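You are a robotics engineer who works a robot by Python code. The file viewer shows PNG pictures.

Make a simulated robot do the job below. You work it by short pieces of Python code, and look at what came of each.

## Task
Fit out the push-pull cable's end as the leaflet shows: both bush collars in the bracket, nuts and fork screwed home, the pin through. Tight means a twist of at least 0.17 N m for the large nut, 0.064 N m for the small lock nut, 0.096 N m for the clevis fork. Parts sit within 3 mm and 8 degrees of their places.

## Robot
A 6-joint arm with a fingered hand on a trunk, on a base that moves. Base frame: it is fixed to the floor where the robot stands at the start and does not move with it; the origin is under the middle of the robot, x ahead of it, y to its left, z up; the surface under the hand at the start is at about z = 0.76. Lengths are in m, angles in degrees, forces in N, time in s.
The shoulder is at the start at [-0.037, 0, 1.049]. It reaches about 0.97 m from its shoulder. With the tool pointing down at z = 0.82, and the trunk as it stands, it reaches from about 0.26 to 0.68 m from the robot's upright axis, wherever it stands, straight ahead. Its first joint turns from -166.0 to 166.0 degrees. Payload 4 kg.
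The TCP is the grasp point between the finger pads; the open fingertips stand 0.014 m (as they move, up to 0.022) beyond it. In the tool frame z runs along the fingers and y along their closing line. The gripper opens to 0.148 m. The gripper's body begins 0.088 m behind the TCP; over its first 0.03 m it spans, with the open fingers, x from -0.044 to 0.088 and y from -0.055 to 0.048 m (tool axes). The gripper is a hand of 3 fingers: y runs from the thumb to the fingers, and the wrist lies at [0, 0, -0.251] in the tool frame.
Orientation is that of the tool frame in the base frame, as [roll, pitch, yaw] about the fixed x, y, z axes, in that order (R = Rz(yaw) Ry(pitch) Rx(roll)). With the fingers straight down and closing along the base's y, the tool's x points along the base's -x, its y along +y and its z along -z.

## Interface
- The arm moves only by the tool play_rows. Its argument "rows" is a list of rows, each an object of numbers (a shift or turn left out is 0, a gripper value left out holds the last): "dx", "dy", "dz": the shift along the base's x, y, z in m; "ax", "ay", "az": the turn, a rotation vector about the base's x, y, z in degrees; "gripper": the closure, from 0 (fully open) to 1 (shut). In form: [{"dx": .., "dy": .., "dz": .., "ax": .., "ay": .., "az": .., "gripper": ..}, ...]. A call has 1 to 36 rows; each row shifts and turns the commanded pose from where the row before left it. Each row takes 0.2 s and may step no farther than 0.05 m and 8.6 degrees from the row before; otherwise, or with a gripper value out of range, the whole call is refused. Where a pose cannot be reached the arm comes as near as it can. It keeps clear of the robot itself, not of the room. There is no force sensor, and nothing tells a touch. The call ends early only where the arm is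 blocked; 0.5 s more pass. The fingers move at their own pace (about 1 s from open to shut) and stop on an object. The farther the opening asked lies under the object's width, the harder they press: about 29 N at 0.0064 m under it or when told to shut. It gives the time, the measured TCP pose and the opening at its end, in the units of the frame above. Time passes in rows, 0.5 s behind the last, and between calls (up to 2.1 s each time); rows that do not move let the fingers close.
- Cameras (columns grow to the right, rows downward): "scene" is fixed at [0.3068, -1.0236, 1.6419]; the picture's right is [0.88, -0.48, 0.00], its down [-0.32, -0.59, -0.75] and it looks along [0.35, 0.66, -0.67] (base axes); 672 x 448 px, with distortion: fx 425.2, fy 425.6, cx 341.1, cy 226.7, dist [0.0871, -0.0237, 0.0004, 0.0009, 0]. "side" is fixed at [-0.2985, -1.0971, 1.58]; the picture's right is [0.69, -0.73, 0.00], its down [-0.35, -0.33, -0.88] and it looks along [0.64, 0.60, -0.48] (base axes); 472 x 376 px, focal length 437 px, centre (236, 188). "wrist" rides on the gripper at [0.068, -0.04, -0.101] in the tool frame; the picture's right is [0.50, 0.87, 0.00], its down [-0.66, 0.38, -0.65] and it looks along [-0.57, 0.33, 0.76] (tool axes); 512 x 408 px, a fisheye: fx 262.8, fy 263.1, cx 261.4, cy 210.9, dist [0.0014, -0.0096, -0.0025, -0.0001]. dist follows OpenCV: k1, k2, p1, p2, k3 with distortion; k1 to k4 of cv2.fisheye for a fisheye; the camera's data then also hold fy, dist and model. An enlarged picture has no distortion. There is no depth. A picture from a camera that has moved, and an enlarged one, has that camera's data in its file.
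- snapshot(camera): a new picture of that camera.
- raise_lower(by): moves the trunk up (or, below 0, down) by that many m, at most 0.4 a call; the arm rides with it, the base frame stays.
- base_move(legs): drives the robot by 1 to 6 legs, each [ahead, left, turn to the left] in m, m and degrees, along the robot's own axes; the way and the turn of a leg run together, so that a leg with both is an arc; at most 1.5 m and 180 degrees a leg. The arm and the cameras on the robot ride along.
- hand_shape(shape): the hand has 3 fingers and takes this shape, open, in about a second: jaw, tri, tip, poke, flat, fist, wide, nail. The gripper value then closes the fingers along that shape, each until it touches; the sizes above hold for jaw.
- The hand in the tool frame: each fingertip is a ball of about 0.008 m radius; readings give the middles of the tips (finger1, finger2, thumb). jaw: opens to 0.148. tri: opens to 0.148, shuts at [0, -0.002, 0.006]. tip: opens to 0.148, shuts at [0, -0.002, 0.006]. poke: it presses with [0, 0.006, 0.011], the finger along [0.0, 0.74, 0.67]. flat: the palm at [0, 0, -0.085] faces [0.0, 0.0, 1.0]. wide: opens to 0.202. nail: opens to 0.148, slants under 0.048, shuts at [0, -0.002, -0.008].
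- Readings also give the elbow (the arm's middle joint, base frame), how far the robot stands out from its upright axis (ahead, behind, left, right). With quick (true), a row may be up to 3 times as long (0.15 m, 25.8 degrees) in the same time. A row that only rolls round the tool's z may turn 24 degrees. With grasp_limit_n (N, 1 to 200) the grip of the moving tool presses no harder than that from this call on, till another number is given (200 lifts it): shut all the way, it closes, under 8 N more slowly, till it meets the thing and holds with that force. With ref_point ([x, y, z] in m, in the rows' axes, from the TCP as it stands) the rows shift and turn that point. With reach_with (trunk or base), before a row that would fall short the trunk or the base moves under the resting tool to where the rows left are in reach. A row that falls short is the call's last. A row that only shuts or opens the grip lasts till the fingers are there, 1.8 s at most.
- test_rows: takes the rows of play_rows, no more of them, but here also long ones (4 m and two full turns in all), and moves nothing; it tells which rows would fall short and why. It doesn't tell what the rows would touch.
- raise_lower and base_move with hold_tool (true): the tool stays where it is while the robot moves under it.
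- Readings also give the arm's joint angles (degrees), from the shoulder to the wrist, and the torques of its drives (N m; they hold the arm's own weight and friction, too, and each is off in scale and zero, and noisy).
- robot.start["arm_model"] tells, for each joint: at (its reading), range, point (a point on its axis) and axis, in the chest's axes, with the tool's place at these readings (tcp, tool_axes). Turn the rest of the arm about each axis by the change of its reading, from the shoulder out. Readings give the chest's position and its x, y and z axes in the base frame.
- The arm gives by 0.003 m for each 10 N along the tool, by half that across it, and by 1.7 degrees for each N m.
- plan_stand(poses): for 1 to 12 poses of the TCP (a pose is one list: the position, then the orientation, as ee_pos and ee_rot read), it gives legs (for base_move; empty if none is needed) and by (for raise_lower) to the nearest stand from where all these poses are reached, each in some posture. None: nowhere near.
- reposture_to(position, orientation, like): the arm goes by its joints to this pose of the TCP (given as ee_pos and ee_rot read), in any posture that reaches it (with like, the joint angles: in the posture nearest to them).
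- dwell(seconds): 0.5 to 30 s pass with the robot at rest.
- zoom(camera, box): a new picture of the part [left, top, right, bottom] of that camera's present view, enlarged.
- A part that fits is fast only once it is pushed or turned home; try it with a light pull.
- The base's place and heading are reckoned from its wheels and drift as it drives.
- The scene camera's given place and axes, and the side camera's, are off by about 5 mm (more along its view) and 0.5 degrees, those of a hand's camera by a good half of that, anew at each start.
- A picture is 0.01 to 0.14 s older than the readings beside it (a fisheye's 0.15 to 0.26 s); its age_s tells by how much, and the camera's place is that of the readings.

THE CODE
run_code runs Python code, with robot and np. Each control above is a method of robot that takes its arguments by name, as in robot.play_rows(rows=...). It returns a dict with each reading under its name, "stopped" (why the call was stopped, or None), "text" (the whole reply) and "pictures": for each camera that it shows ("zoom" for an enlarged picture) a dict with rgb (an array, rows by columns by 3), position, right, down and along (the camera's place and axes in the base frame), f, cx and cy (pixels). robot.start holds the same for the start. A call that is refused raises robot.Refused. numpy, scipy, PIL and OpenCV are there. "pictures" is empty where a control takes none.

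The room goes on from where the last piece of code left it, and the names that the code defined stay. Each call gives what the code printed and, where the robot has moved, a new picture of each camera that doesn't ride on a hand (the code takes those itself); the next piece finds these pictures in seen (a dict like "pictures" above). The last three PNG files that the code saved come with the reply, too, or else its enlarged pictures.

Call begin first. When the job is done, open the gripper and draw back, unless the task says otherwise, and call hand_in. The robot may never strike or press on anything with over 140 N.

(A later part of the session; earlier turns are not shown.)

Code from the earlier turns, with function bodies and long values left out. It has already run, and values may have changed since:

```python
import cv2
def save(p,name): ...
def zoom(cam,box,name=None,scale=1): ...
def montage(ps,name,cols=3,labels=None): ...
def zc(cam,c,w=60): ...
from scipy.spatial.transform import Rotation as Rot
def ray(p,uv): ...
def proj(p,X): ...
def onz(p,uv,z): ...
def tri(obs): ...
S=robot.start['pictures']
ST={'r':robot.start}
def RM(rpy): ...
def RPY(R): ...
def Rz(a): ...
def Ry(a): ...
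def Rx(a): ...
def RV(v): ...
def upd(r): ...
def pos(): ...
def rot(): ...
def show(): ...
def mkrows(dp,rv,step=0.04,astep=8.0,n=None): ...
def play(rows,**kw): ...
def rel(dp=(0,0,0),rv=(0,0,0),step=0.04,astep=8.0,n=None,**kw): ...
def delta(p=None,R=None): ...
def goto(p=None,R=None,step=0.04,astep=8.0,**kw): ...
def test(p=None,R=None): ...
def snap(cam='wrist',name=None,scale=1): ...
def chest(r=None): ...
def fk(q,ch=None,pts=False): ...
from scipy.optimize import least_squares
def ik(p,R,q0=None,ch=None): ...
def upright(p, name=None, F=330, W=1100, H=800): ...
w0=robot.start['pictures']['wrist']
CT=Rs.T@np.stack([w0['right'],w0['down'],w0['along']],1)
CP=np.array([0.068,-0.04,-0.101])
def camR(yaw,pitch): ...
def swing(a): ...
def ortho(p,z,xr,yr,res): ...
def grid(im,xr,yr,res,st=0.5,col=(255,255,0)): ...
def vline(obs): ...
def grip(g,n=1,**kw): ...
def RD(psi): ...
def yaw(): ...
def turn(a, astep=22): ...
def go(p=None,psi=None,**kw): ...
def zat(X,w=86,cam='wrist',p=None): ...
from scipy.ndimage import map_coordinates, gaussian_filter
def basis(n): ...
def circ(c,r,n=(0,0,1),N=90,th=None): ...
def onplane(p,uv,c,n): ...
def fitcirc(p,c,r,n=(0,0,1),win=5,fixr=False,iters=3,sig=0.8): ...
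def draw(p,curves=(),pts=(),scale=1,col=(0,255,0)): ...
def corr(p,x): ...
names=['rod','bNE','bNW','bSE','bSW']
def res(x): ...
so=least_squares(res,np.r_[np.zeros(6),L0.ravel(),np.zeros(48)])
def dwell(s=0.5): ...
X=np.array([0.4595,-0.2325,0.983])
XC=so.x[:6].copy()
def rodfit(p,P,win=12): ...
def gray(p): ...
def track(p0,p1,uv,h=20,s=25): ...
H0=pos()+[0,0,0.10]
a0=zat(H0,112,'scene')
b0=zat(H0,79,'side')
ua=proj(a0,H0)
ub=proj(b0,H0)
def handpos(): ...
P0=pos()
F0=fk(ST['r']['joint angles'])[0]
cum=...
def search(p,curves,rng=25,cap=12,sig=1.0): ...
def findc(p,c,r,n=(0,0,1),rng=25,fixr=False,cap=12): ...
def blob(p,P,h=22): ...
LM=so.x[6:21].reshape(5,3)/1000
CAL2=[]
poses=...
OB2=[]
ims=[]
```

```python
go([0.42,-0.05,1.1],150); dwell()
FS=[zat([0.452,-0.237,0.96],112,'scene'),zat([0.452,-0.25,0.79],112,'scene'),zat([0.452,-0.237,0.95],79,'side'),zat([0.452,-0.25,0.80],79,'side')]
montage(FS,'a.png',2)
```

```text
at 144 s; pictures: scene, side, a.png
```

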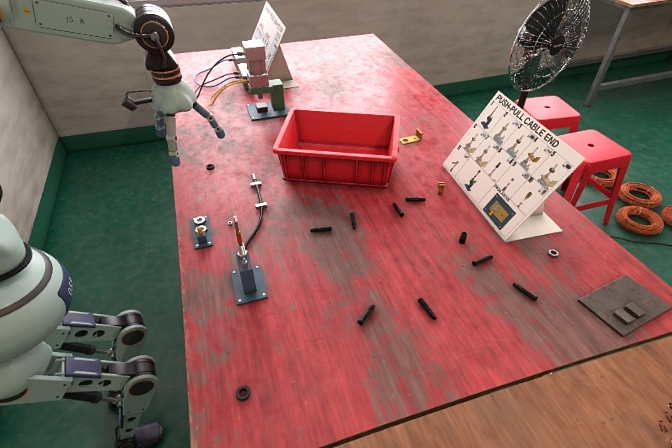

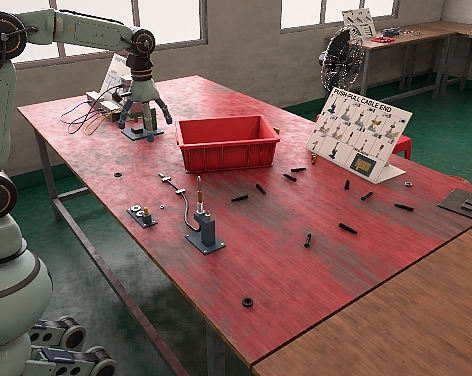

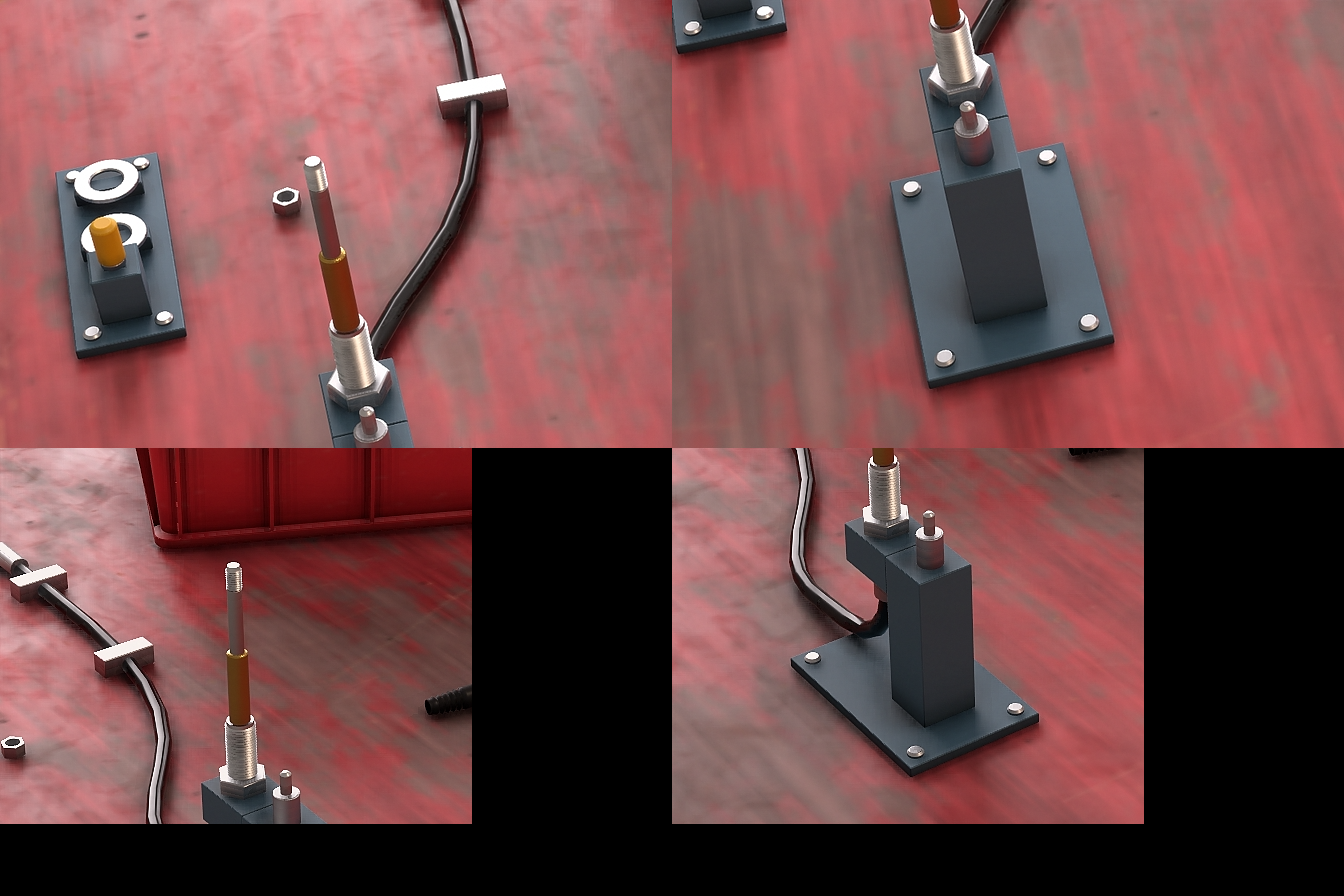

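```python
FO=[(0,FS[0],'rod',(312.5,161)),(0,FS[1],'bNE',(375.5,156.5)),(0,FS[1],'bNW',(239.5,188)),(0,FS[1],'bSE',(417,322)),(0,FS[1],'bSW',(272.5,358)),
(1,FS[2],'rod',(233,117)),(1,FS[3],'bNW',(140,209)),(1,FS[3],'bSW',(243,303)),(1,FS[3],'bSE',(343.5,260))]
def noisy(p,n):
    q=dict(p); t=p['ee'][0]; R=RV(n[3:]); q['position']=t+R@(np.array(p['position'])-t)+n[:3]/1000
    for k in ['right','down','along']: q[k]=R@np.array(p[k])
    return q
NV=len(CAL2)
def res2(x):
    Lm=x[6:21].reshape(5,3)/1000; Fx=x[21:33].reshape(2,6); N=x[33:].reshape(NV,6); out=[]
    for k,p,nm,uv in OB2:
        q=noisy(corr(p,x[:6]),N[k]); out+=list((proj(q,Lm[names.index(nm)])-uv)/(0.3 if nm=='rod' else 0.7))
    for k,p,nm,uv in FO:
        out+=list((proj(corr(p,Fx[k]),Lm[names.index(nm)])-uv)/0.6)
    return np.r_[out,x[:3]/3,x[3:6]/0.3,(Fx[:,:3]/[5,5,10]).ravel(),(Fx[:,3:]/0.5).ravel(),(N[:,:3]/0.7).ravel(),(N[:,3:]/0.12).ravel(),(Lm[1:,2]-Lm[1:,2].mean())/0.0001]
so2=least_squares(res2,np.r_[XC,LM.ravel()*1000,np.zeros(12+6*NV)])
sd=np.sqrt(np.diag(np.linalg.inv(so2.jac.T@so2.jac)))
print(so2.x[:6],sd[:6]); print(so2.x[6:21].reshape(5,3),sd[6:21]); print(so2.x[21:33].reshape(2,6)); print(so2.x[33:].reshape(NV,6)); print(np.std(so2.fun[:2*len(OB2)]),so2.fun[2*len(OB2):2*len(OB2)+18])
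```

```text
[ 0.9193 -3.5861  0.03   -0.0697  0.0191  0.0641] [0.2931 0.6662 0.93   0.0764 0.0941 0.1084]
[[ 459.3249 -232.441   983.8311]
 [ 495.905  -207.3656  767.0607]
 [ 434.2736 -196.1939  767.0537]
 [ 477.4766 -308.1886  767.0541]
 [ 416.0983 -296.9318  767.0261]] [0.2175 0.2185 1.031  0.3456 0.3299 1.8467 0.3216 0.3627 1.8477 0.3529 0.4626 1.8438 0.4293 0.4602 1.8418]
[[ 2.7999  0.1075 -0.8789 -0.0969  0.4095 -0.066 ]
 [ 1.3641 -0.0172 -3.9581 -0.055   0.0709 -0.1394]]
[[ 0.7185  0.2312  0.3911 -0.0286  0.0258  0.0013]
 [-1.0519 -0.2456  0.2415 -0.0167  0.0427  0.0001]
 [ 0.7345 -0.3835  0.1753 -0.0399 -0.0821 -0.014 ]
 [ 0.0067  1.0723 -0.0832 -0.0011  0.0388  0.0204]
 [ 0.1321  0.447  -0.0923  0.0081 -0.0733 -0.0015]
 [-0.2616 -0.4166 -0.0539 -0.0077  0.0049 -0.    ]
 [ 0.2823 -0.7358  0.1563 -0.0106  0.0434 -0.0152]
 [-0.1894  0.0928 -0.0793  0.003   0.0093  0.0036]
 [ 0.0613 -0.5952 -0.5965  0.0618  0.0652  0.0486]
 [ 0.3097 -0.2192 -0.0057 -0.0327 -0.032  -0.0013]
 [-0.0231  0.4026  0.028   0.0985  0.0062  0.0271]
 [-0.7714  0.4112 -0.0923 -0.033   0.0183 -0.0574]]
0.4487650933002951 [-0.0581  0.0522  0.4162  0.1048 -0.64    0.0548  0.2046  0.3463  0.1049 -0.5457 -0.0085  0.0349 -0.3286  0.0183  0.0956 -0.1584  0.2475  0.1075]
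at 144 s; pictures: none, as the robot has not moved
```

```python
XK={'wrist':so2.x[:6].copy(),'scene':so2.x[21:27].copy(),'side':so2.x[27:33].copy()}
LM=so2.x[6:21].reshape(5,3)/1000; ROD=LM[0].copy()
def wcam():
    R=rot(); C=R@CT
    return corr(dict(position=pos()+R@CP,right=C[:,0],down=C[:,1],along=C[:,2],f=262.8,fy=263.1,cx=261.4,cy=210.9,dist=w0['dist'],model='fisheye'),XK['wrist'])
def look(X,w=None,cam='wrist'):
    if cam=='wrist': p=wcam(); W,H=512,408
    else: p=corr(S[cam],XK[cam]); H,W=S[cam]['rgb'].shape[:2]
    w=w or {'wrist':86,'scene':112,'side':79}[cam]
    c=proj(p,X); h=w*H/W if cam!='wrist' else min(w,H)
    c=np.clip(c,[w/2,h/2],[W-w/2,H-h/2])
    z=corr(zoom(cam,[float(c[0]-w/2),float(c[1]-h/2),float(c[0]+w/2),float(c[1]+h/2)]),XK[cam])
    z['ee']=(pos(),rot()); z['cam']=cam
    return z
def wsnap(name=None,scale=1):
    p=corr(snap('wrist',name,scale),XK['wrist']); p['ee']=(pos(),rot()); p['cam']='wrist'; return p
def ruler(p,base,z0,z1,st=0.005,off=0.018,scale=2,axis=(0,0,1),im=None):
    if im is None: im=draw(p,scale=scale)
    axis=np.array(axis,float); side=np.cross(np.array(base)-p['position'],axis); side/=np.linalg.norm(side)
    for z in np.arange(z0,z1+1e-6,st):
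        B=np.array(base,float)+axis*z
        a=(proj(p,B+side*off)+.5)*scale-.5; b=(proj(p,B+side*(off+0.004))+.5)*scale-.5
        cv2.line(im,tuple(np.round(a).astype(int).tolist()),tuple(np.round(b).astype(int).tolist()),(0,255,0),1)
        cv2.putText(im,'%g'%round(z*1000,1),(int(b[0])+2,int(b[1])+4),0,0.38,(255,255,255),1)
    return im
def cr(p,X,w,h=None,scale=1):
    """crop (and enlarge) a picture round a 3D point, keeping its camera data"""
    h=h or w; u=proj(p,X); M=np.array([[scale,0,0],[0,scale,0]],float)
    x0=round(u[0]-w/2); y0=round(u[1]-h/2); M[:,2]=[-x0*scale,-y0*scale]
    q=dict(p); q['rgb']=cv2.warpAffine(np.asarray(p['rgb']).astype(np.uint8),M,(int(w*scale),int(h*scale)),flags=cv2.INTER_CUBIC)
    q['f']=p['f']*scale; q['cx']=(p['cx']-x0)*scale; q['cy']=(p['cy']-y0)*scale; q.pop('fy',None); return q
a=look(ROD-[0,0,0.075],cam='side'); a=cr(a,ROD-[0,0.01,0.07],150,320,3.5)
E=ROD*[1,1,0]
im1=ruler(a,E,0.855,0.985,scale=1,off=-0.02)
go([0.40,0.01,0.90],90); dwell()
V1=[look([0.40,0.02,0.775],120),look([0.39,-0.04,0.80],100),look([0.48,0,0.77],86)]
go([0.40,-0.0,0.90],180); dwell()
V2=[look([0.40,0.02,0.775],120),look([0.39,-0.04,0.80],100),look([0.48,0,0.77],86)]
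montage([im1],'a.png',1); montage(V1+V2,'b.png',3)
```

```text
at 150 s; pictures: scene, side, a.png, b.png
```

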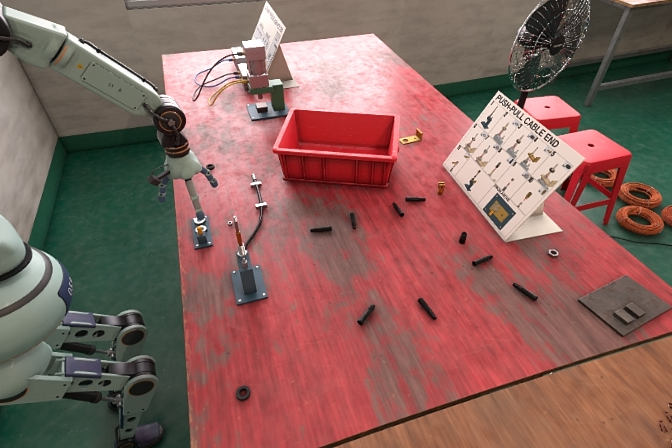

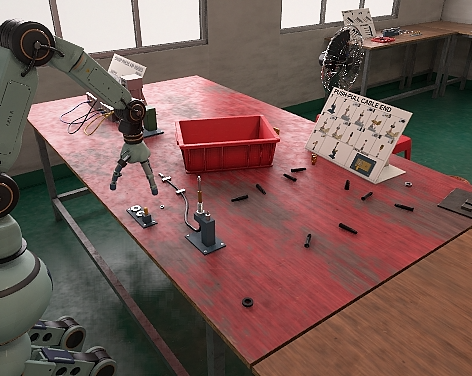

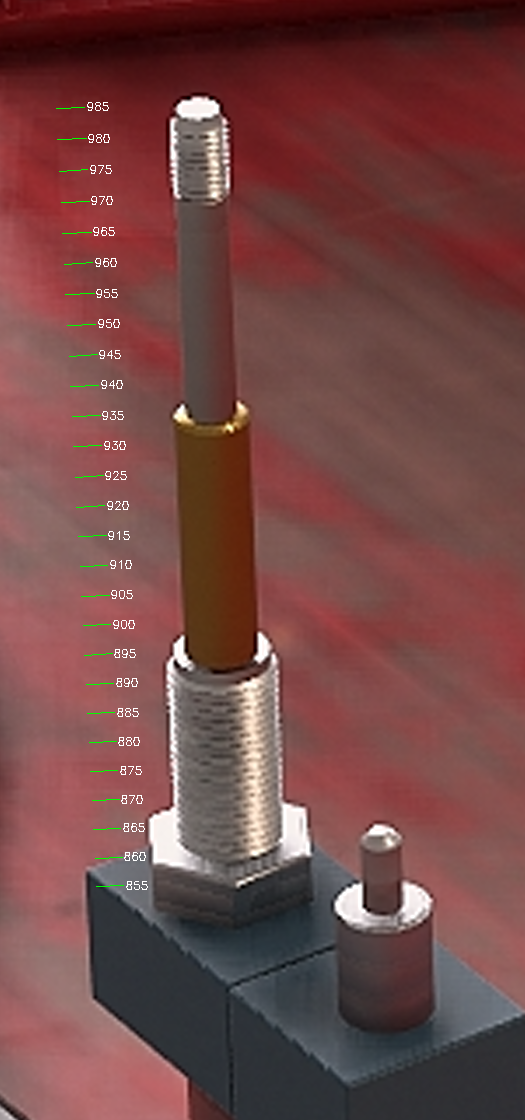

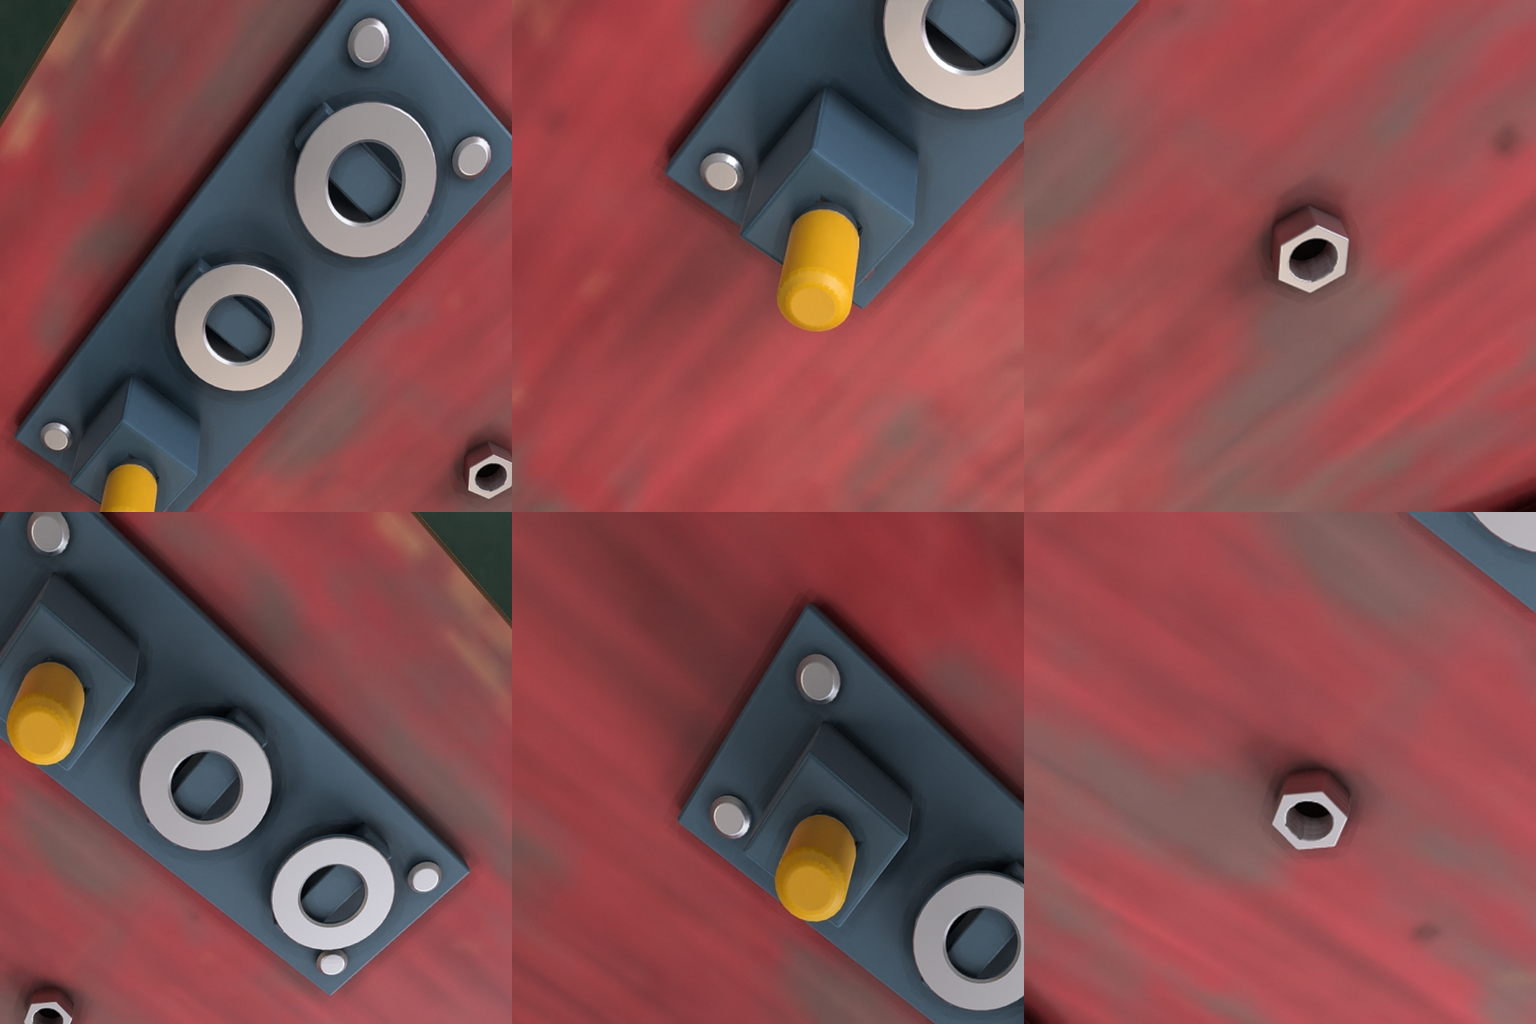

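```python
def fit2(pairs,r,rng=6):
    """pairs: (picture, rough pixel); returns centre, radius"""
    X0,_=tri(pairs); ob=[]
    for p,uv in pairs:
        c,rr,sc=findc(p,onz(p,uv,X0[2]),r,rng=rng); ob.append((p,proj(p,c))); 
    X1,e=tri(ob); rs=[fitcirc(p,onz(p,uv,X1[2]),rr,win=3)[1]*1000 for p,uv in ob]
    return X1,e,np.round(rs,2)
print('w1 out',fit2([(V1[0],(365,179)),(V2[0],(333,382))],0.0163))
print('w1 in',fit2([(V1[0],(365,181)),(V2[0],(333,382))],0.0086))
print('w2 out',fit2([(V1[0],(239,328)),(V2[0],(206,273))],0.0163))
print('pin top',tri([(V1[1],(302,304)),(V2[1],(296,376))]))
print('snut',tri([(V1[2],(288,259)),(V2[2],(286,307))]))
sa=look([0.40,0.01,0.78],cam='side'); sb=look([0.40,0.01,0.78],cam='scene')
montage([cr(sa,[0.40,0.01,0.78],220,160,4),cr(sb,[0.40,0.01,0.78],200,230,3)],'a.png',2)
```

```text
w1 out (array([0.4096, 0.0526, 0.7762]), [0.02, 0.02], array([15.86, 15.81]))
w1 in (array([0.4094, 0.0529, 0.776 ]), [0.0, 0.0], array([8.58, 8.88]))
w2 out (array([0.4018, 0.0094, 0.776 ]), [0.04, 0.04], array([15.89, 15.85]))
pin top (array([ 0.3947, -0.0322,  0.8185]), [0.24, 0.24])
snut (array([0.4876, 0.0063, 0.7679]), [0.04, 0.04])
at 150 s; pictures: a.png
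```

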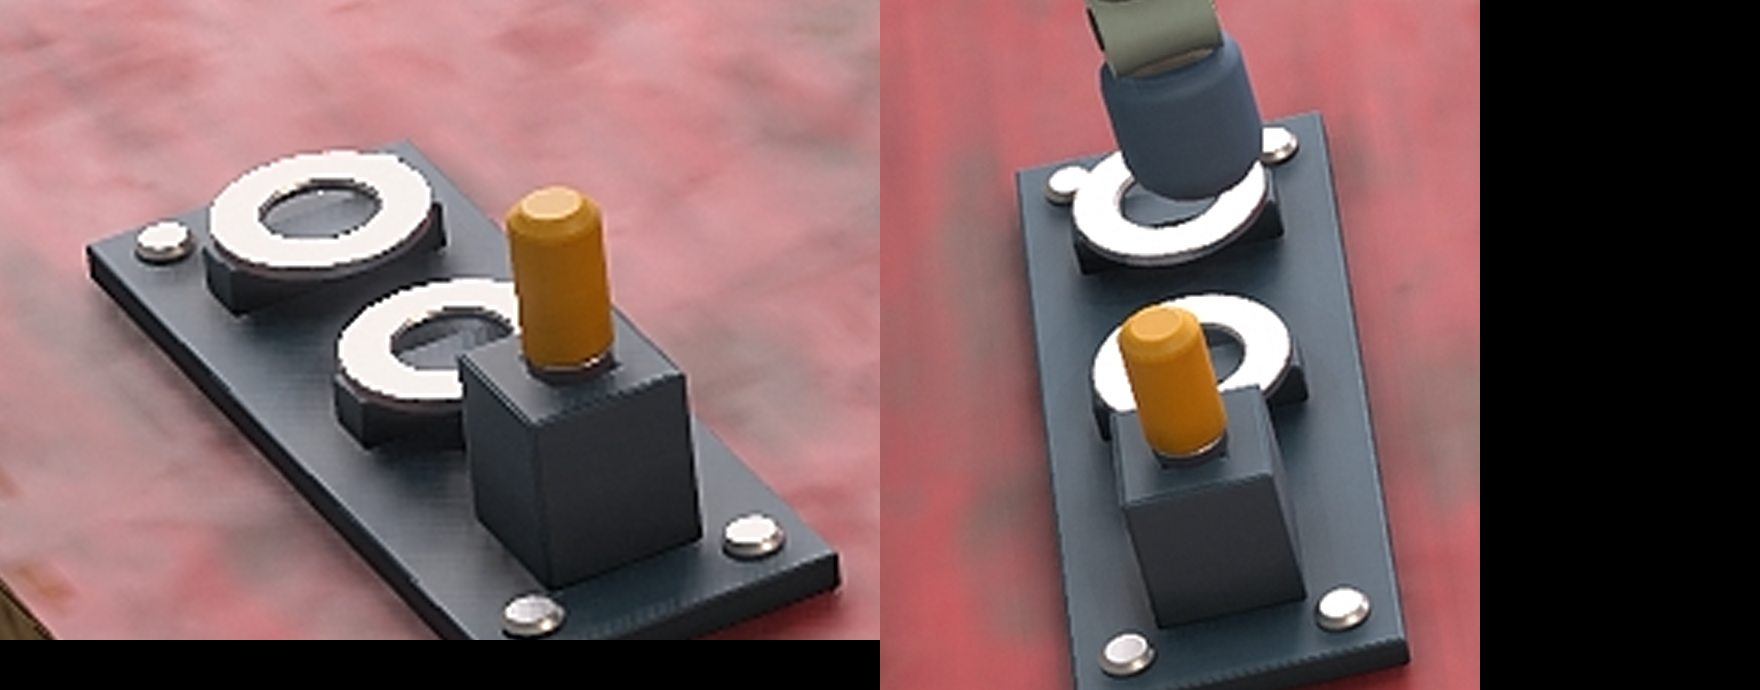

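```python
go([0.40,-0.05,1.0],150)
ims=[]
for sh in ['flat','wide','fist','poke','tri','tip']:
    r=upd(robot.hand_shape(shape=sh)); print(sh,0,r['grip_width'],r['fingertips'])
    for g in ([0.3,0.6,0.8,1.0] if sh in('flat','wide','fist') else [1.0] if sh=='poke' else [0.6,0.75,0.8,0.85,0.9]):
        try:
            r=grip(g); r=dwell(); print(sh,g,r['grip_width'],r['fingertips'])
        except Exception as e: print(e); break
    ims.append(look(pos()+[0,0,0.04],79,'side'))
montage(ims,'a.png',3)
for n,uv in [('c1',(328,103)),('c2',(297,140)),('c3',(430,214))]: print(n,(onz(V1[0],uv,0.774)-[0.4095,0.0527,0])*1000)
for n,uv in [('b1',(368,42)),('b2',(472,158))]: print(n,(onz(V1[0],uv,0.768)-[0.4095,0.0527,0])*1000)
```

```text
flat 0 0.0001 [[0.0189, 0.0157, 0.016], [-0.0221, 0.012, 0.0164], [0.0, 0.0279, -0.007]]
flat 0.3 0.142 [[0.0123, 0.0121, 0.014], [-0.0159, 0.0082, 0.0155], [-0.0003, 0.0338, -0.0117]]
flat 0.6 0.142 [[0.0123, 0.0121, 0.014], [-0.0159, 0.0082, 0.0155], [-0.0003, 0.0338, -0.0117]]
flat 0.8 0.142 [[0.0123, 0.0121, 0.014], [-0.0159, 0.0082, 0.0155], [-0.0003, 0.0338, -0.0117]]
flat 1.0 0.142 [[0.0123, 0.0121, 0.014], [-0.0159, 0.0082, 0.0155], [-0.0003, 0.0338, -0.0117]]
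wide 0 0.1887 [[0.0903, 0.0532, -0.0079], [-0.0912, 0.0519, -0.0071], [-0.0005, -0.1026, -0.0081]]
wide 0.3 0.1393 [[0.0688, 0.0388, 0.0064], [-0.0663, 0.0383, 0.0055], [0.0, -0.0787, 0.0057]]
wide 0.6 0.081 [[0.042, 0.0238, 0.0061], [-0.0425, 0.0245, 0.0062], [0.0002, -0.0492, 0.0065]]
wide 0.8 0.0386 [[0.0234, 0.0134, 0.0059], [-0.0239, 0.0144, 0.0053], [-0.0001, -0.0282, 0.0059]]
wide 1.0 0.0 [[0.0047, 0.0023, 0.0057], [-0.0044, 0.0027, 0.0065], [-0.0004, -0.006, 0.0047]]
fist 0 0.0 [[-0.0142, -0.0097, -0.0149], [0.0133, -0.0227, -0.0342], [0.0, 0.0317, -0.0352]]
fist 0.3 0.0 [[-0.0158, -0.0098, -0.0164], [0.0152, -0.0217, -0.035], [0.0002, 0.0316, -0.0378]]
fist 0.6 0.0 [[-0.0147, -0.0095, -0.0175], [0.0154, -0.0218, -0.0349], [0.0, 0.0331, -0.037]]
fist 0.8 0.0 [[-0.0147, -0.0095, -0.0175], [0.0146, -0.0216, -0.0361], [0.0, 0.0329, -0.0385]]
fist 1.0 0.0 [[-0.0144, -0.0096, -0.0181], [0.0146, -0.0216, -0.0361], [-0.0001, 0.0325, -0.0384]]
poke 0 0.0 [[0.0156, 0.0085, -0.0311], [-0.0146, 0.0065, -0.0295], [0.0007, 0.0022, 0.0061]]
poke 1.0 0.0 [[0.0157, 0.0087, -0.0328], [-0.0171, 0.0082, -0.032], [0.0001, 0.0002, 0.0066]]
tri 0 0.1457 [[0.068, 0.0384, 0.0075], [-0.0668, 0.0399, 0.0067], [-0.0004, -0.0814, 0.0073]]
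tri 0.6 0.0579 [[0.0325, 0.0177, 0.0051], [-0.0336, 0.0201, 0.0062], [0.0006, -0.0375, 0.0063]]
tri 0.75 0.0378 [[0.0228, 0.0128, 0.0055], [-0.0219, 0.0131, 0.0067], [-0.0001, -0.0268, 0.006]]
tri 0.8 0.0301 [[0.0198, 0.0107, 0.0047], [-0.0186, 0.0109, 0.0059], [0.0001, -0.0226, 0.0061]]
tri 0.85 0.0223 [[0.016, 0.0087, 0.0048], [-0.016, 0.009, 0.0069], [0.0005, -0.0189, 0.0061]]
tri 0.9 0.0148 [[0.0127, 0.0071, 0.0064], [-0.013, 0.0076, 0.0067], [0.0005, -0.0146, 0.0055]]
tip 0 0.1373 [[0.0685, 0.0397, 0.0074], [-0.0699, 0.0399, 0.005], [0.0, -0.081, 0.005]]
tip 0.6 0.0592 [[0.0325, 0.0193, 0.0063], [-0.0322, 0.0193, 0.0047], [0.0002, -0.0369, 0.0061]]
tip 0.75 0.0367 [[0.0236, 0.0127, 0.0056], [-0.0237, 0.0136, 0.0064], [0.0002, -0.0262, 0.0063]]
tip 0.8 0.0285 [[0.0189, 0.0104, 0.0063], [-0.0184, 0.0121, 0.0054], [0.0003, -0.0225, 0.006]]
tip 0.85 0.0211 [[0.0166, 0.0093, 0.0058], [-0.0171, 0.0088, 0.0055], [-0.0003, -0.0183, 0.0057]]
tip 0.9 0.0157 [[0.0122, 0.0082, 0.0059], [-0.0132, 0.008, 0.006], [0.0002, -0.0147, 0.0061]]
c1 [-15.4499   8.546  774.    ]
c2 [-17.4185  -0.8046 774.    ]
c3 [ 17.4414   1.9091 774.    ]
b1 [-13.4084  21.6335 768.    ]
b2 [ 20.1725  15.5045 768.    ]
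at 228 s; pictures: scene, side, a.png
```

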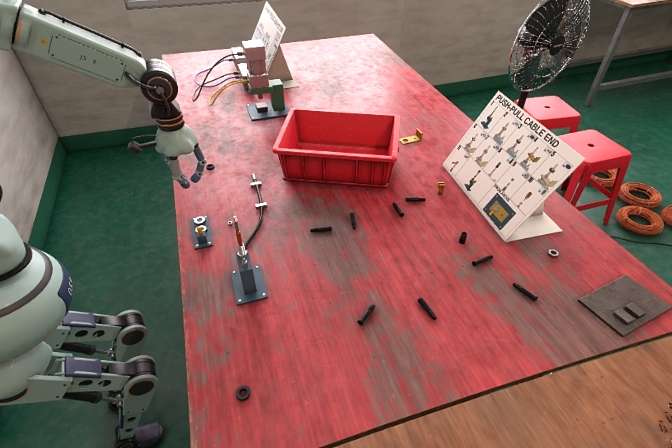

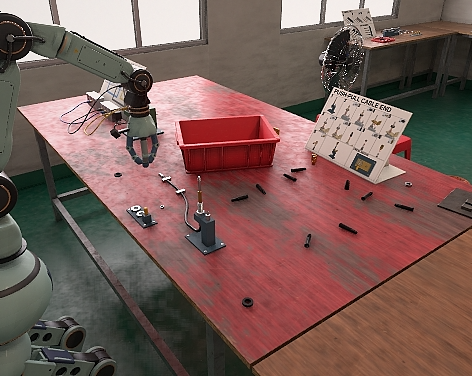

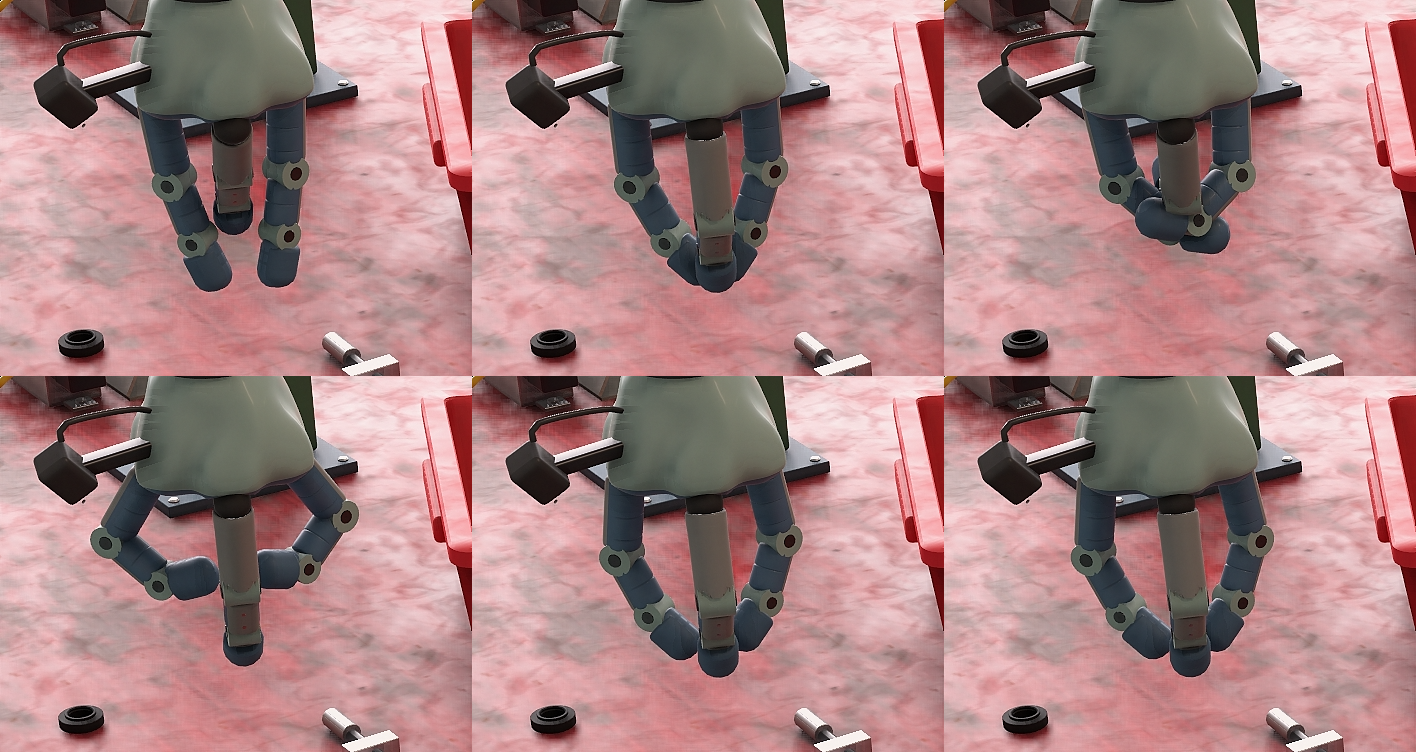

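```python
CMD={'p':pos(),'R':rot(),'n':1}
def resync(): CMD.update(p=pos(),R=rot(),n=1)
def play(rows,**kw):
    r=None
    for i in range(0,len(rows),36):
        ch=[{k:float(v) for k,v in x.items()} for x in rows[i:i+36]]
        r=upd(robot.play_rows(rows=ch,**kw))
        if r.get('stopped') or 'out of reach' in r['text']:
            print(r['text']); resync(); raise RuntimeError('move ended early')
        for x in ch:
            CMD['p']=CMD['p']+np.array([x.get(k,0) for k in('dx','dy','dz')]); CMD['R']=RV([x.get(k,0) for k in('ax','ay','az')])@CMD['R']
    return r
def learn():
    """in free air: pull the believed commanded pose toward the reading"""
    CMD['n']=min(CMD['n']+1,12); k=1/CMD['n']
    CMD['p']=CMD['p']+k*(pos()-CMD['p']); CMD['R']=RV(k*Rot.from_matrix(rot()@CMD['R'].T).as_rotvec(degrees=True))@CMD['R']
def delta(p=None,R=None):
    dp=np.zeros(3) if p is None else np.array(p,float)-CMD['p']
    rv=np.zeros(3) if R is None else Rot.from_matrix(R@CMD['R'].T).as_rotvec(degrees=True)
    return dp,rv
def cyaw():
    R=CMD['R']; a=np.degrees(np.arctan2(R[1,0],R[0,0])); return a+360*np.round((yaw()-a)/360)
def turn(a,astep=22,**kw):
    n=int(np.ceil(abs(a)/astep-1e-9)); z=CMD['R'][:,2]*(-a)/max(n,1)
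    return play([dict(ax=z[0],ay=z[1],az=z[2])]*n,**kw) if n else None
def go(p=None,psi=None,free=True,**kw):
    if psi is not None and abs(psi-cyaw())>20: turn(psi-cyaw())
    r=goto(p,RD(cyaw() if psi is None else psi),**kw); dwell(0.5)
    if free: learn()
def err(): return np.round((pos()-CMD['p'])*1000,1),np.round(Rot.from_matrix(rot()@CMD['R'].T).as_rotvec(degrees=True),2)
def gw(w): return float(np.clip(1-w/0.148,0,1))
W1=np.array([0.4095,0.0527,0.776]); W2=np.array([0.4018,0.0094,0.776])
grip(gw(0.042))
for p_,psi in [([0.41,0.0,0.95],130),([0.42,0.05,0.9],100),([0.40,0.06,0.88],120),([0.41,0.04,0.86],105),([0.415,0.055,0.84],115),([0.4095,0.0527,0.82],110),([0.4095,0.0527,0.80],110)]:
    go(p_,psi); print(err())
print(ST['r']['grip_width'],ST['r']['fingertips'])
a=look(W1,150); b=look(W1,cam='scene'); c=look(W1,cam='side')
cc,rr,sc=findc(a,W1,0.0159); print(cc,rr,sc,cc-pos())
montage([draw(a,[circ(cc,rr)]),cr(b,W1,256,256,2),cr(c,W1,256,256,2)],'a.png',3)
```

```text
(array([0.1, 0.1, 1.1]), array([ 0.01,  0.07, -0.05]))
(array([ 0.3, -0.1,  0.7]), array([0.05, 0.08, 0.  ]))
(array([-1.3,  0.3, -0.3]), array([-0.04,  0.06,  0.15]))
(array([ 0.1,  0. , -1.2]), array([-0.13, -0.12,  0.08]))
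(array([0.1, 1.3, 0.6]), array([-0.08, -0.04,  0.  ]))
(array([ 0. ,  1.3, -0.2]), array([ 0.22, -0.1 ,  0.09]))
(array([0. , 0. , 0.4]), array([ 0.22, -0.1 ,  0.17]))
0.0428 [[0.0249, 0.014, 0.0062], [-0.0251, 0.0145, 0.0057], [0.0001, -0.029, 0.006]]
[0.4093 0.0523 0.776 ] 0.015859038920054323 0.98 [-0.0002 -0.0004 -0.0245]
at 238 s; pictures: scene, side, a.png
```

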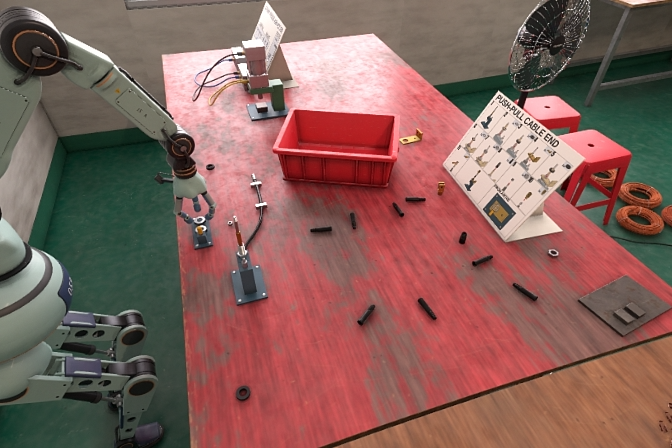

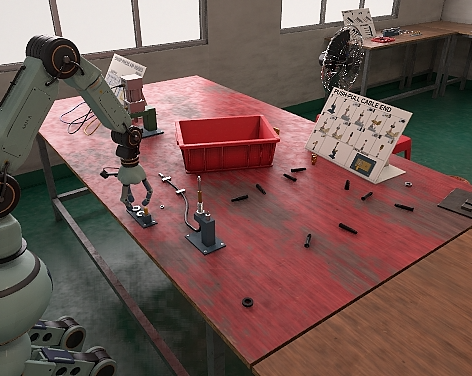

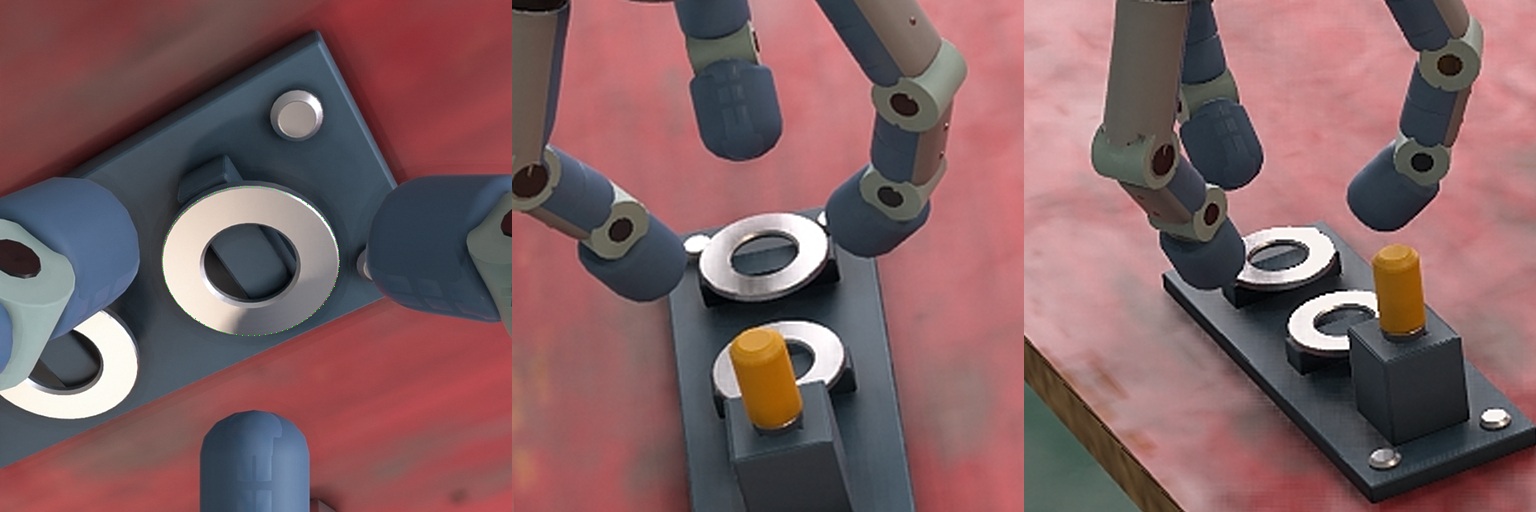

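```python
def tips(): return pos()+np.array(ST['r']['fingertips'])@rot().T
def balls(p,r=0.008): return [circ(t,r,t-p['position'],N=60) for t in tips()]
def three(X,w=150,cw=256,name='a.png',curves=(),pts=(),ball=False):
    P=[look(X,w),cr(look(X,cam='scene'),X,cw,cw,512/cw),cr(look(X,cam='side'),X,cw,cw,512/cw)]
    if name: montage([draw(p,list(curves)+(balls(p) if ball else []),pts) for p in P],name,3)
    return P
go([0.4095,0.0527,0.7828],110,step=0.008); print(err(),ST['r']['joint torques'])
P=three(W1,ball=True)
print(findc(P[0],W1,0.0159)[0]-pos())
```

```text
(array([ 0.1, -0.1, -0.1]), array([ 0.23, -0.11,  0.18])) [-0.19, -22.93, 0.49, -3.0, -0.02, 0.02, 0.01]
[-0.0002 -0.0002 -0.0067]
at 240 s; pictures: scene, side, a.png
```

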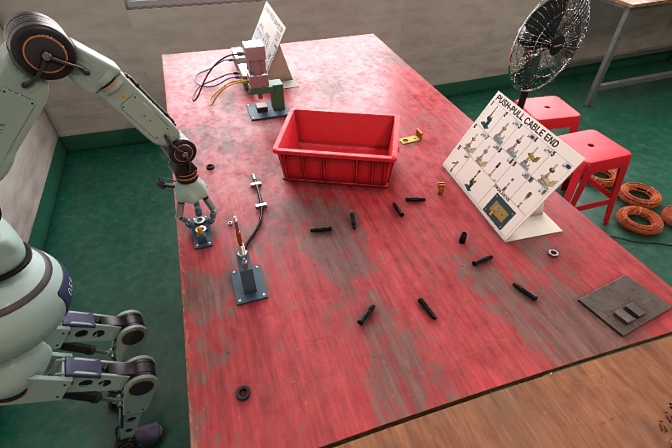

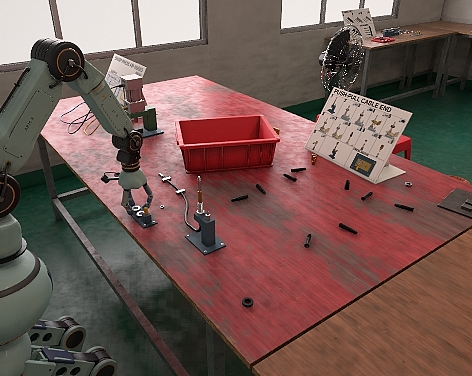

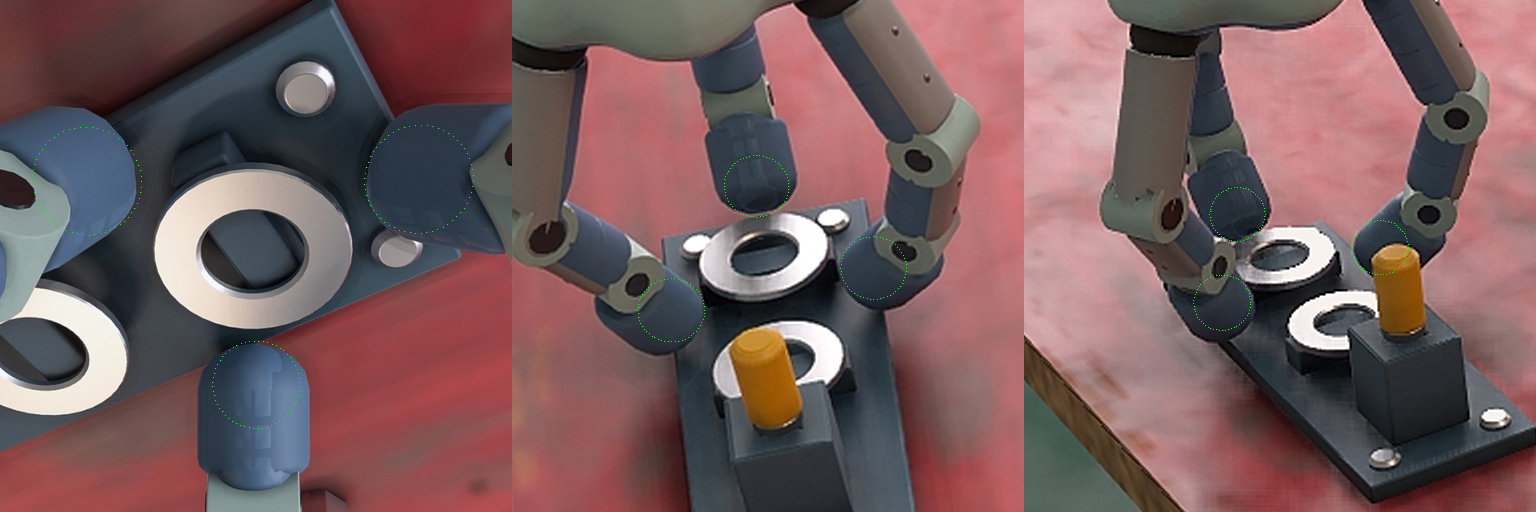

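```python
r=grip(1.0,grasp_limit_n=7); dwell(1.0); print(ST['r']['grip_width'],ST['r']['fingertips'],err())
P1=three(W1,name=None)
rel((0,0,0.02),step=0.005); dwell(); print(ST['r']['grip_width'],ST['r']['fingertips'],err())
P2=three(W1+[0,0,0.02],name=None)
montage(P1+P2,'a.png',3)
```

```text
0.0287 [[0.0166, 0.0096, 0.0054], [-0.017, 0.0108, 0.0052], [-0.0003, -0.0183, 0.0056]] (array([-0. , -0.2,  0.3]), array([ 0.23, -0.11,  0.18]))
0.0283 [[0.0173, 0.0108, 0.0053], [-0.0172, 0.01, 0.0055], [0.0, -0.0175, 0.0055]] (array([-0.1, -1. , -1.1]), array([ 0.23, -0.11,  0.18]))
at 244 s; pictures: scene, side, a.png
```

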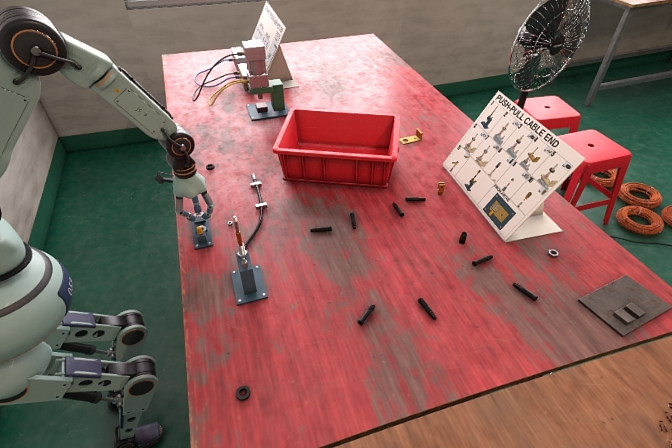

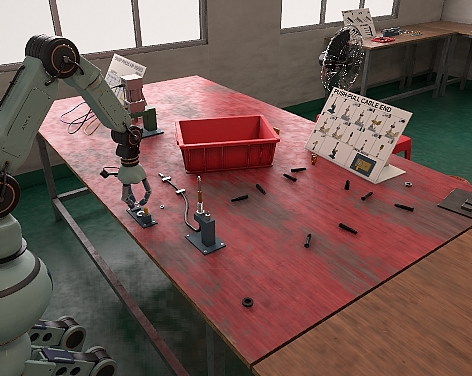

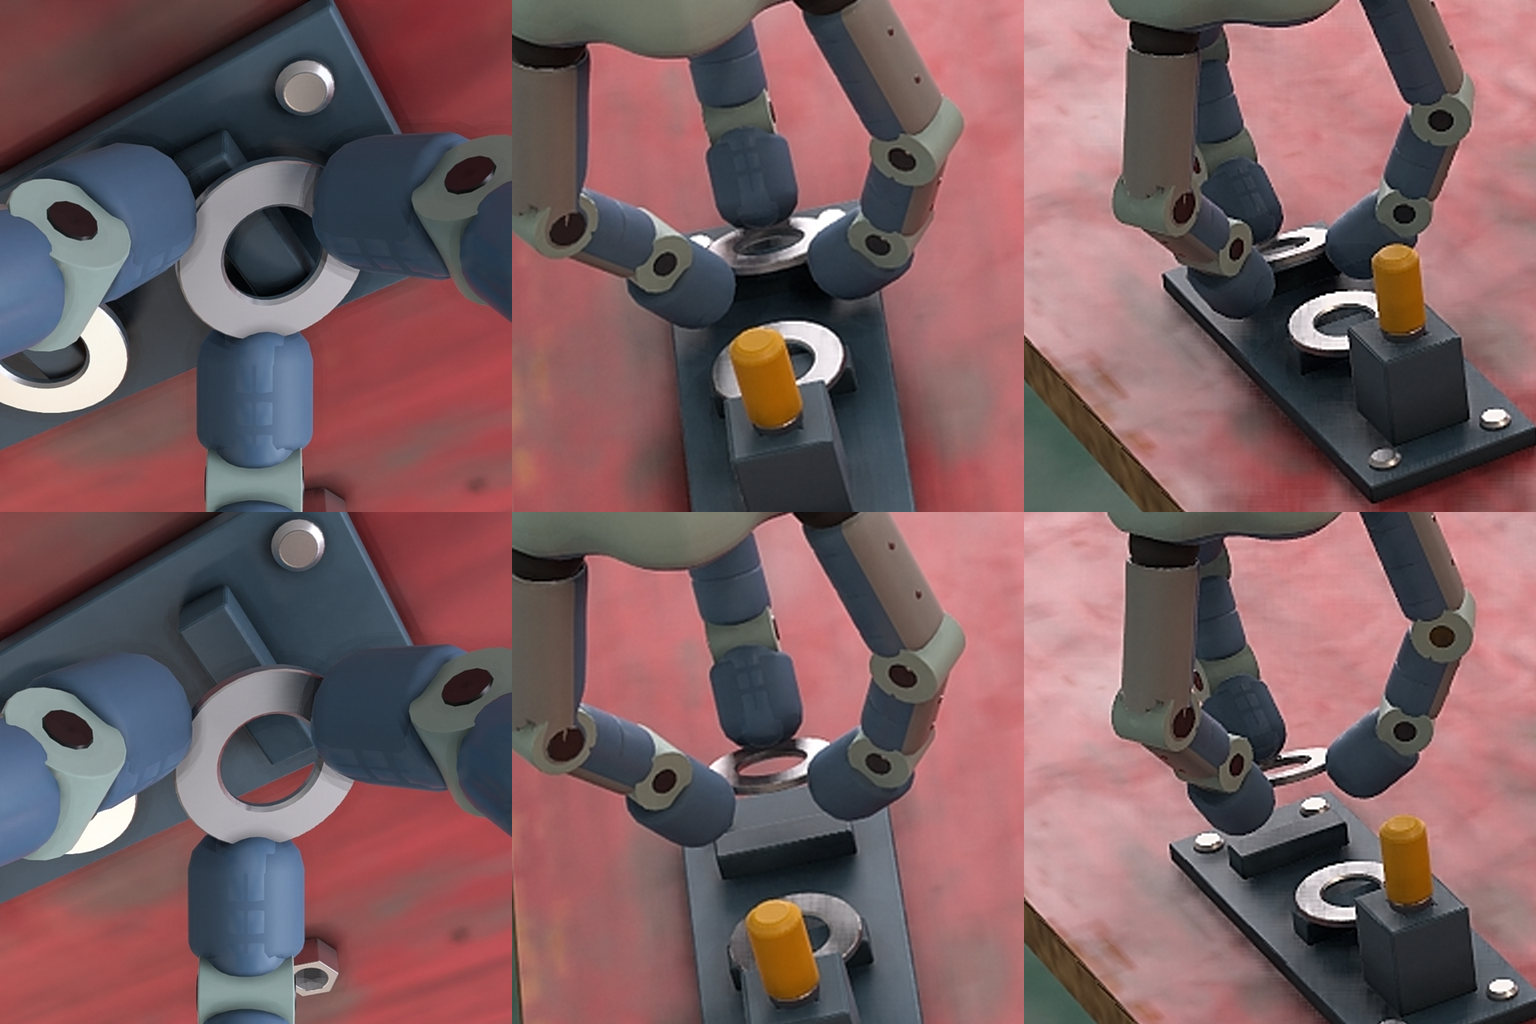

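```python
def edgepts(p,C,win=4,sig=0.8):
    im=gaussian_filter(np.asarray(p['rgb']).astype(float),(sig,sig,0))
    U=proj(p,C); T=np.gradient(U,axis=0); Nn=np.stack([T[:,1],-T[:,0]],1); Nn/=np.linalg.norm(Nn,axis=1)[:,None]
    s=np.arange(-win-1,win+1.01,0.25); Q=U[:,None]+s[None,:,None]*Nn[:,None]
    V=np.stack([map_coordinates(im[...,k],[Q[...,1],Q[...,0]],order=1,mode='nearest') for k in range(3)],-1)
    G=np.linalg.norm(V[:,4:]-V[:,:-4],axis=2); k=G.argmax(1); g=G.max(1); E=U+s[2:-2][k][:,None]*Nn
    return E,(k>0)&(k<G.shape[1]-1)&(g>4),Nn
def ptfit(obs,c0,n0=(0,0,1)):
    """obs: (picture, radius, offset along n, pixel list) -> centre, normal"""
    def un(x): return np.array(c0)+x[:3]/1000, RV([x[3],x[4],0])@np.array(n0,float)
    def f(x):
        c,n=un(x); out=[]
        for p,r,h,uvs in obs:
            U=proj(p,circ(c+h*n,r,n,N=720))
            for uv in uvs:
                i=np.linalg.norm(U-uv,axis=1).argmin(); t=U[(i+1)%720]-U[i-1]; t/=np.linalg.norm(t); d=uv-U[i]; out.append(d[0]*t[1]-d[1]*t[0])
        return np.array(out)
    s=least_squares(f,np.zeros(5),diff_step=None,x_scale=[1,1,1,2,2]); c,n=un(s.x); return c,n,np.round(s.fun,1)
c,n,f=ptfit([(P2[0],0.0159,0,np.array([(177,270),(205,316),(320,317),(345,290),(230,165),(290,156)],float)),
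 (P2[1],0.0159,0,np.array([(260,276),(290,268),(318,240),(290,226),(215,250)],float))],pos()-[0,0,0.006],RV([-15,0,0])@[0,0,1])
print(c-pos(),n,np.degrees(np.arccos(n[2])),f); print((tips()-c)@n)
montage([draw(p,[circ(c,0.0159,n),circ(c,0.0087,n)]+balls(p)) for p in P2],'a.png',3)
```

```text
[ 0.0019  0.0038 -0.0072] [-0.0339  0.2995  0.9535] 17.54020667225698 [ 1.8  1.  -0.8  1.7 -0.2  2.7  0.5 -2.1  4.1  1.3  0.3]
[ 0.0067 -0.0038 -0.0007]
at 244 s; pictures: a.png
```

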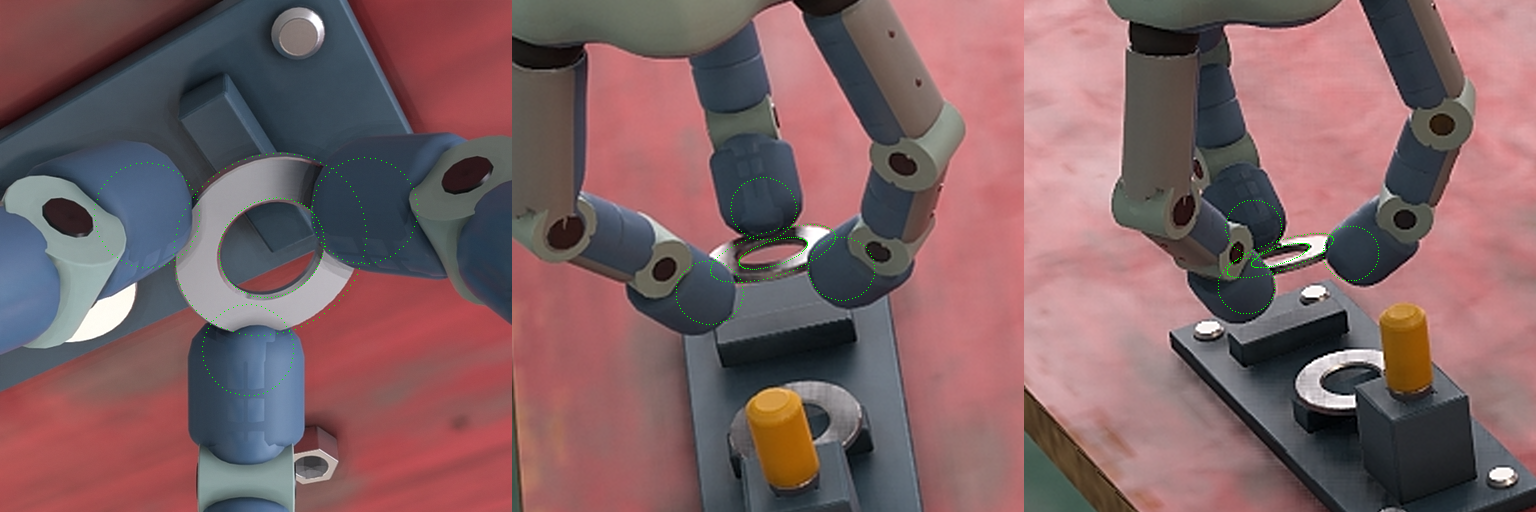

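```python
go([0.4095-0.0015,0.0527-0.0033,0.7835],110,step=0.005,free=False); print(err())
P1=three(W1,name=None)
for w in [0.031,0.035,0.042]:
    grip(gw(w),2); print(ST['r']['grip_width'],ST['r']['fingertips'])
dwell()
P2=three(W1,name=None)
montage(P1+P2,'a.png',3)
print(findc(P2[0],W1,0.0159))
```

```text
(array([ 1.7,  0. , -0.3]), array([ 0.26, -0.12,  0.1 ]))
0.0299 [[0.0195, 0.0121, 0.0059], [-0.0201, 0.0127, 0.0057], [-0.0006, -0.0226, 0.006]]
0.035 [[0.0222, 0.0132, 0.0064], [-0.0219, 0.0135, 0.0063], [-0.0003, -0.0256, 0.0058]]
0.0413 [[0.0254, 0.0138, 0.0061], [-0.0246, 0.0138, 0.0055], [0.0002, -0.0289, 0.0067]]
(array([0.4106, 0.0462, 0.776 ]), np.float64(0.015966696302848325), np.float64(0.21))
at 249 s; pictures: scene, side, a.png
```

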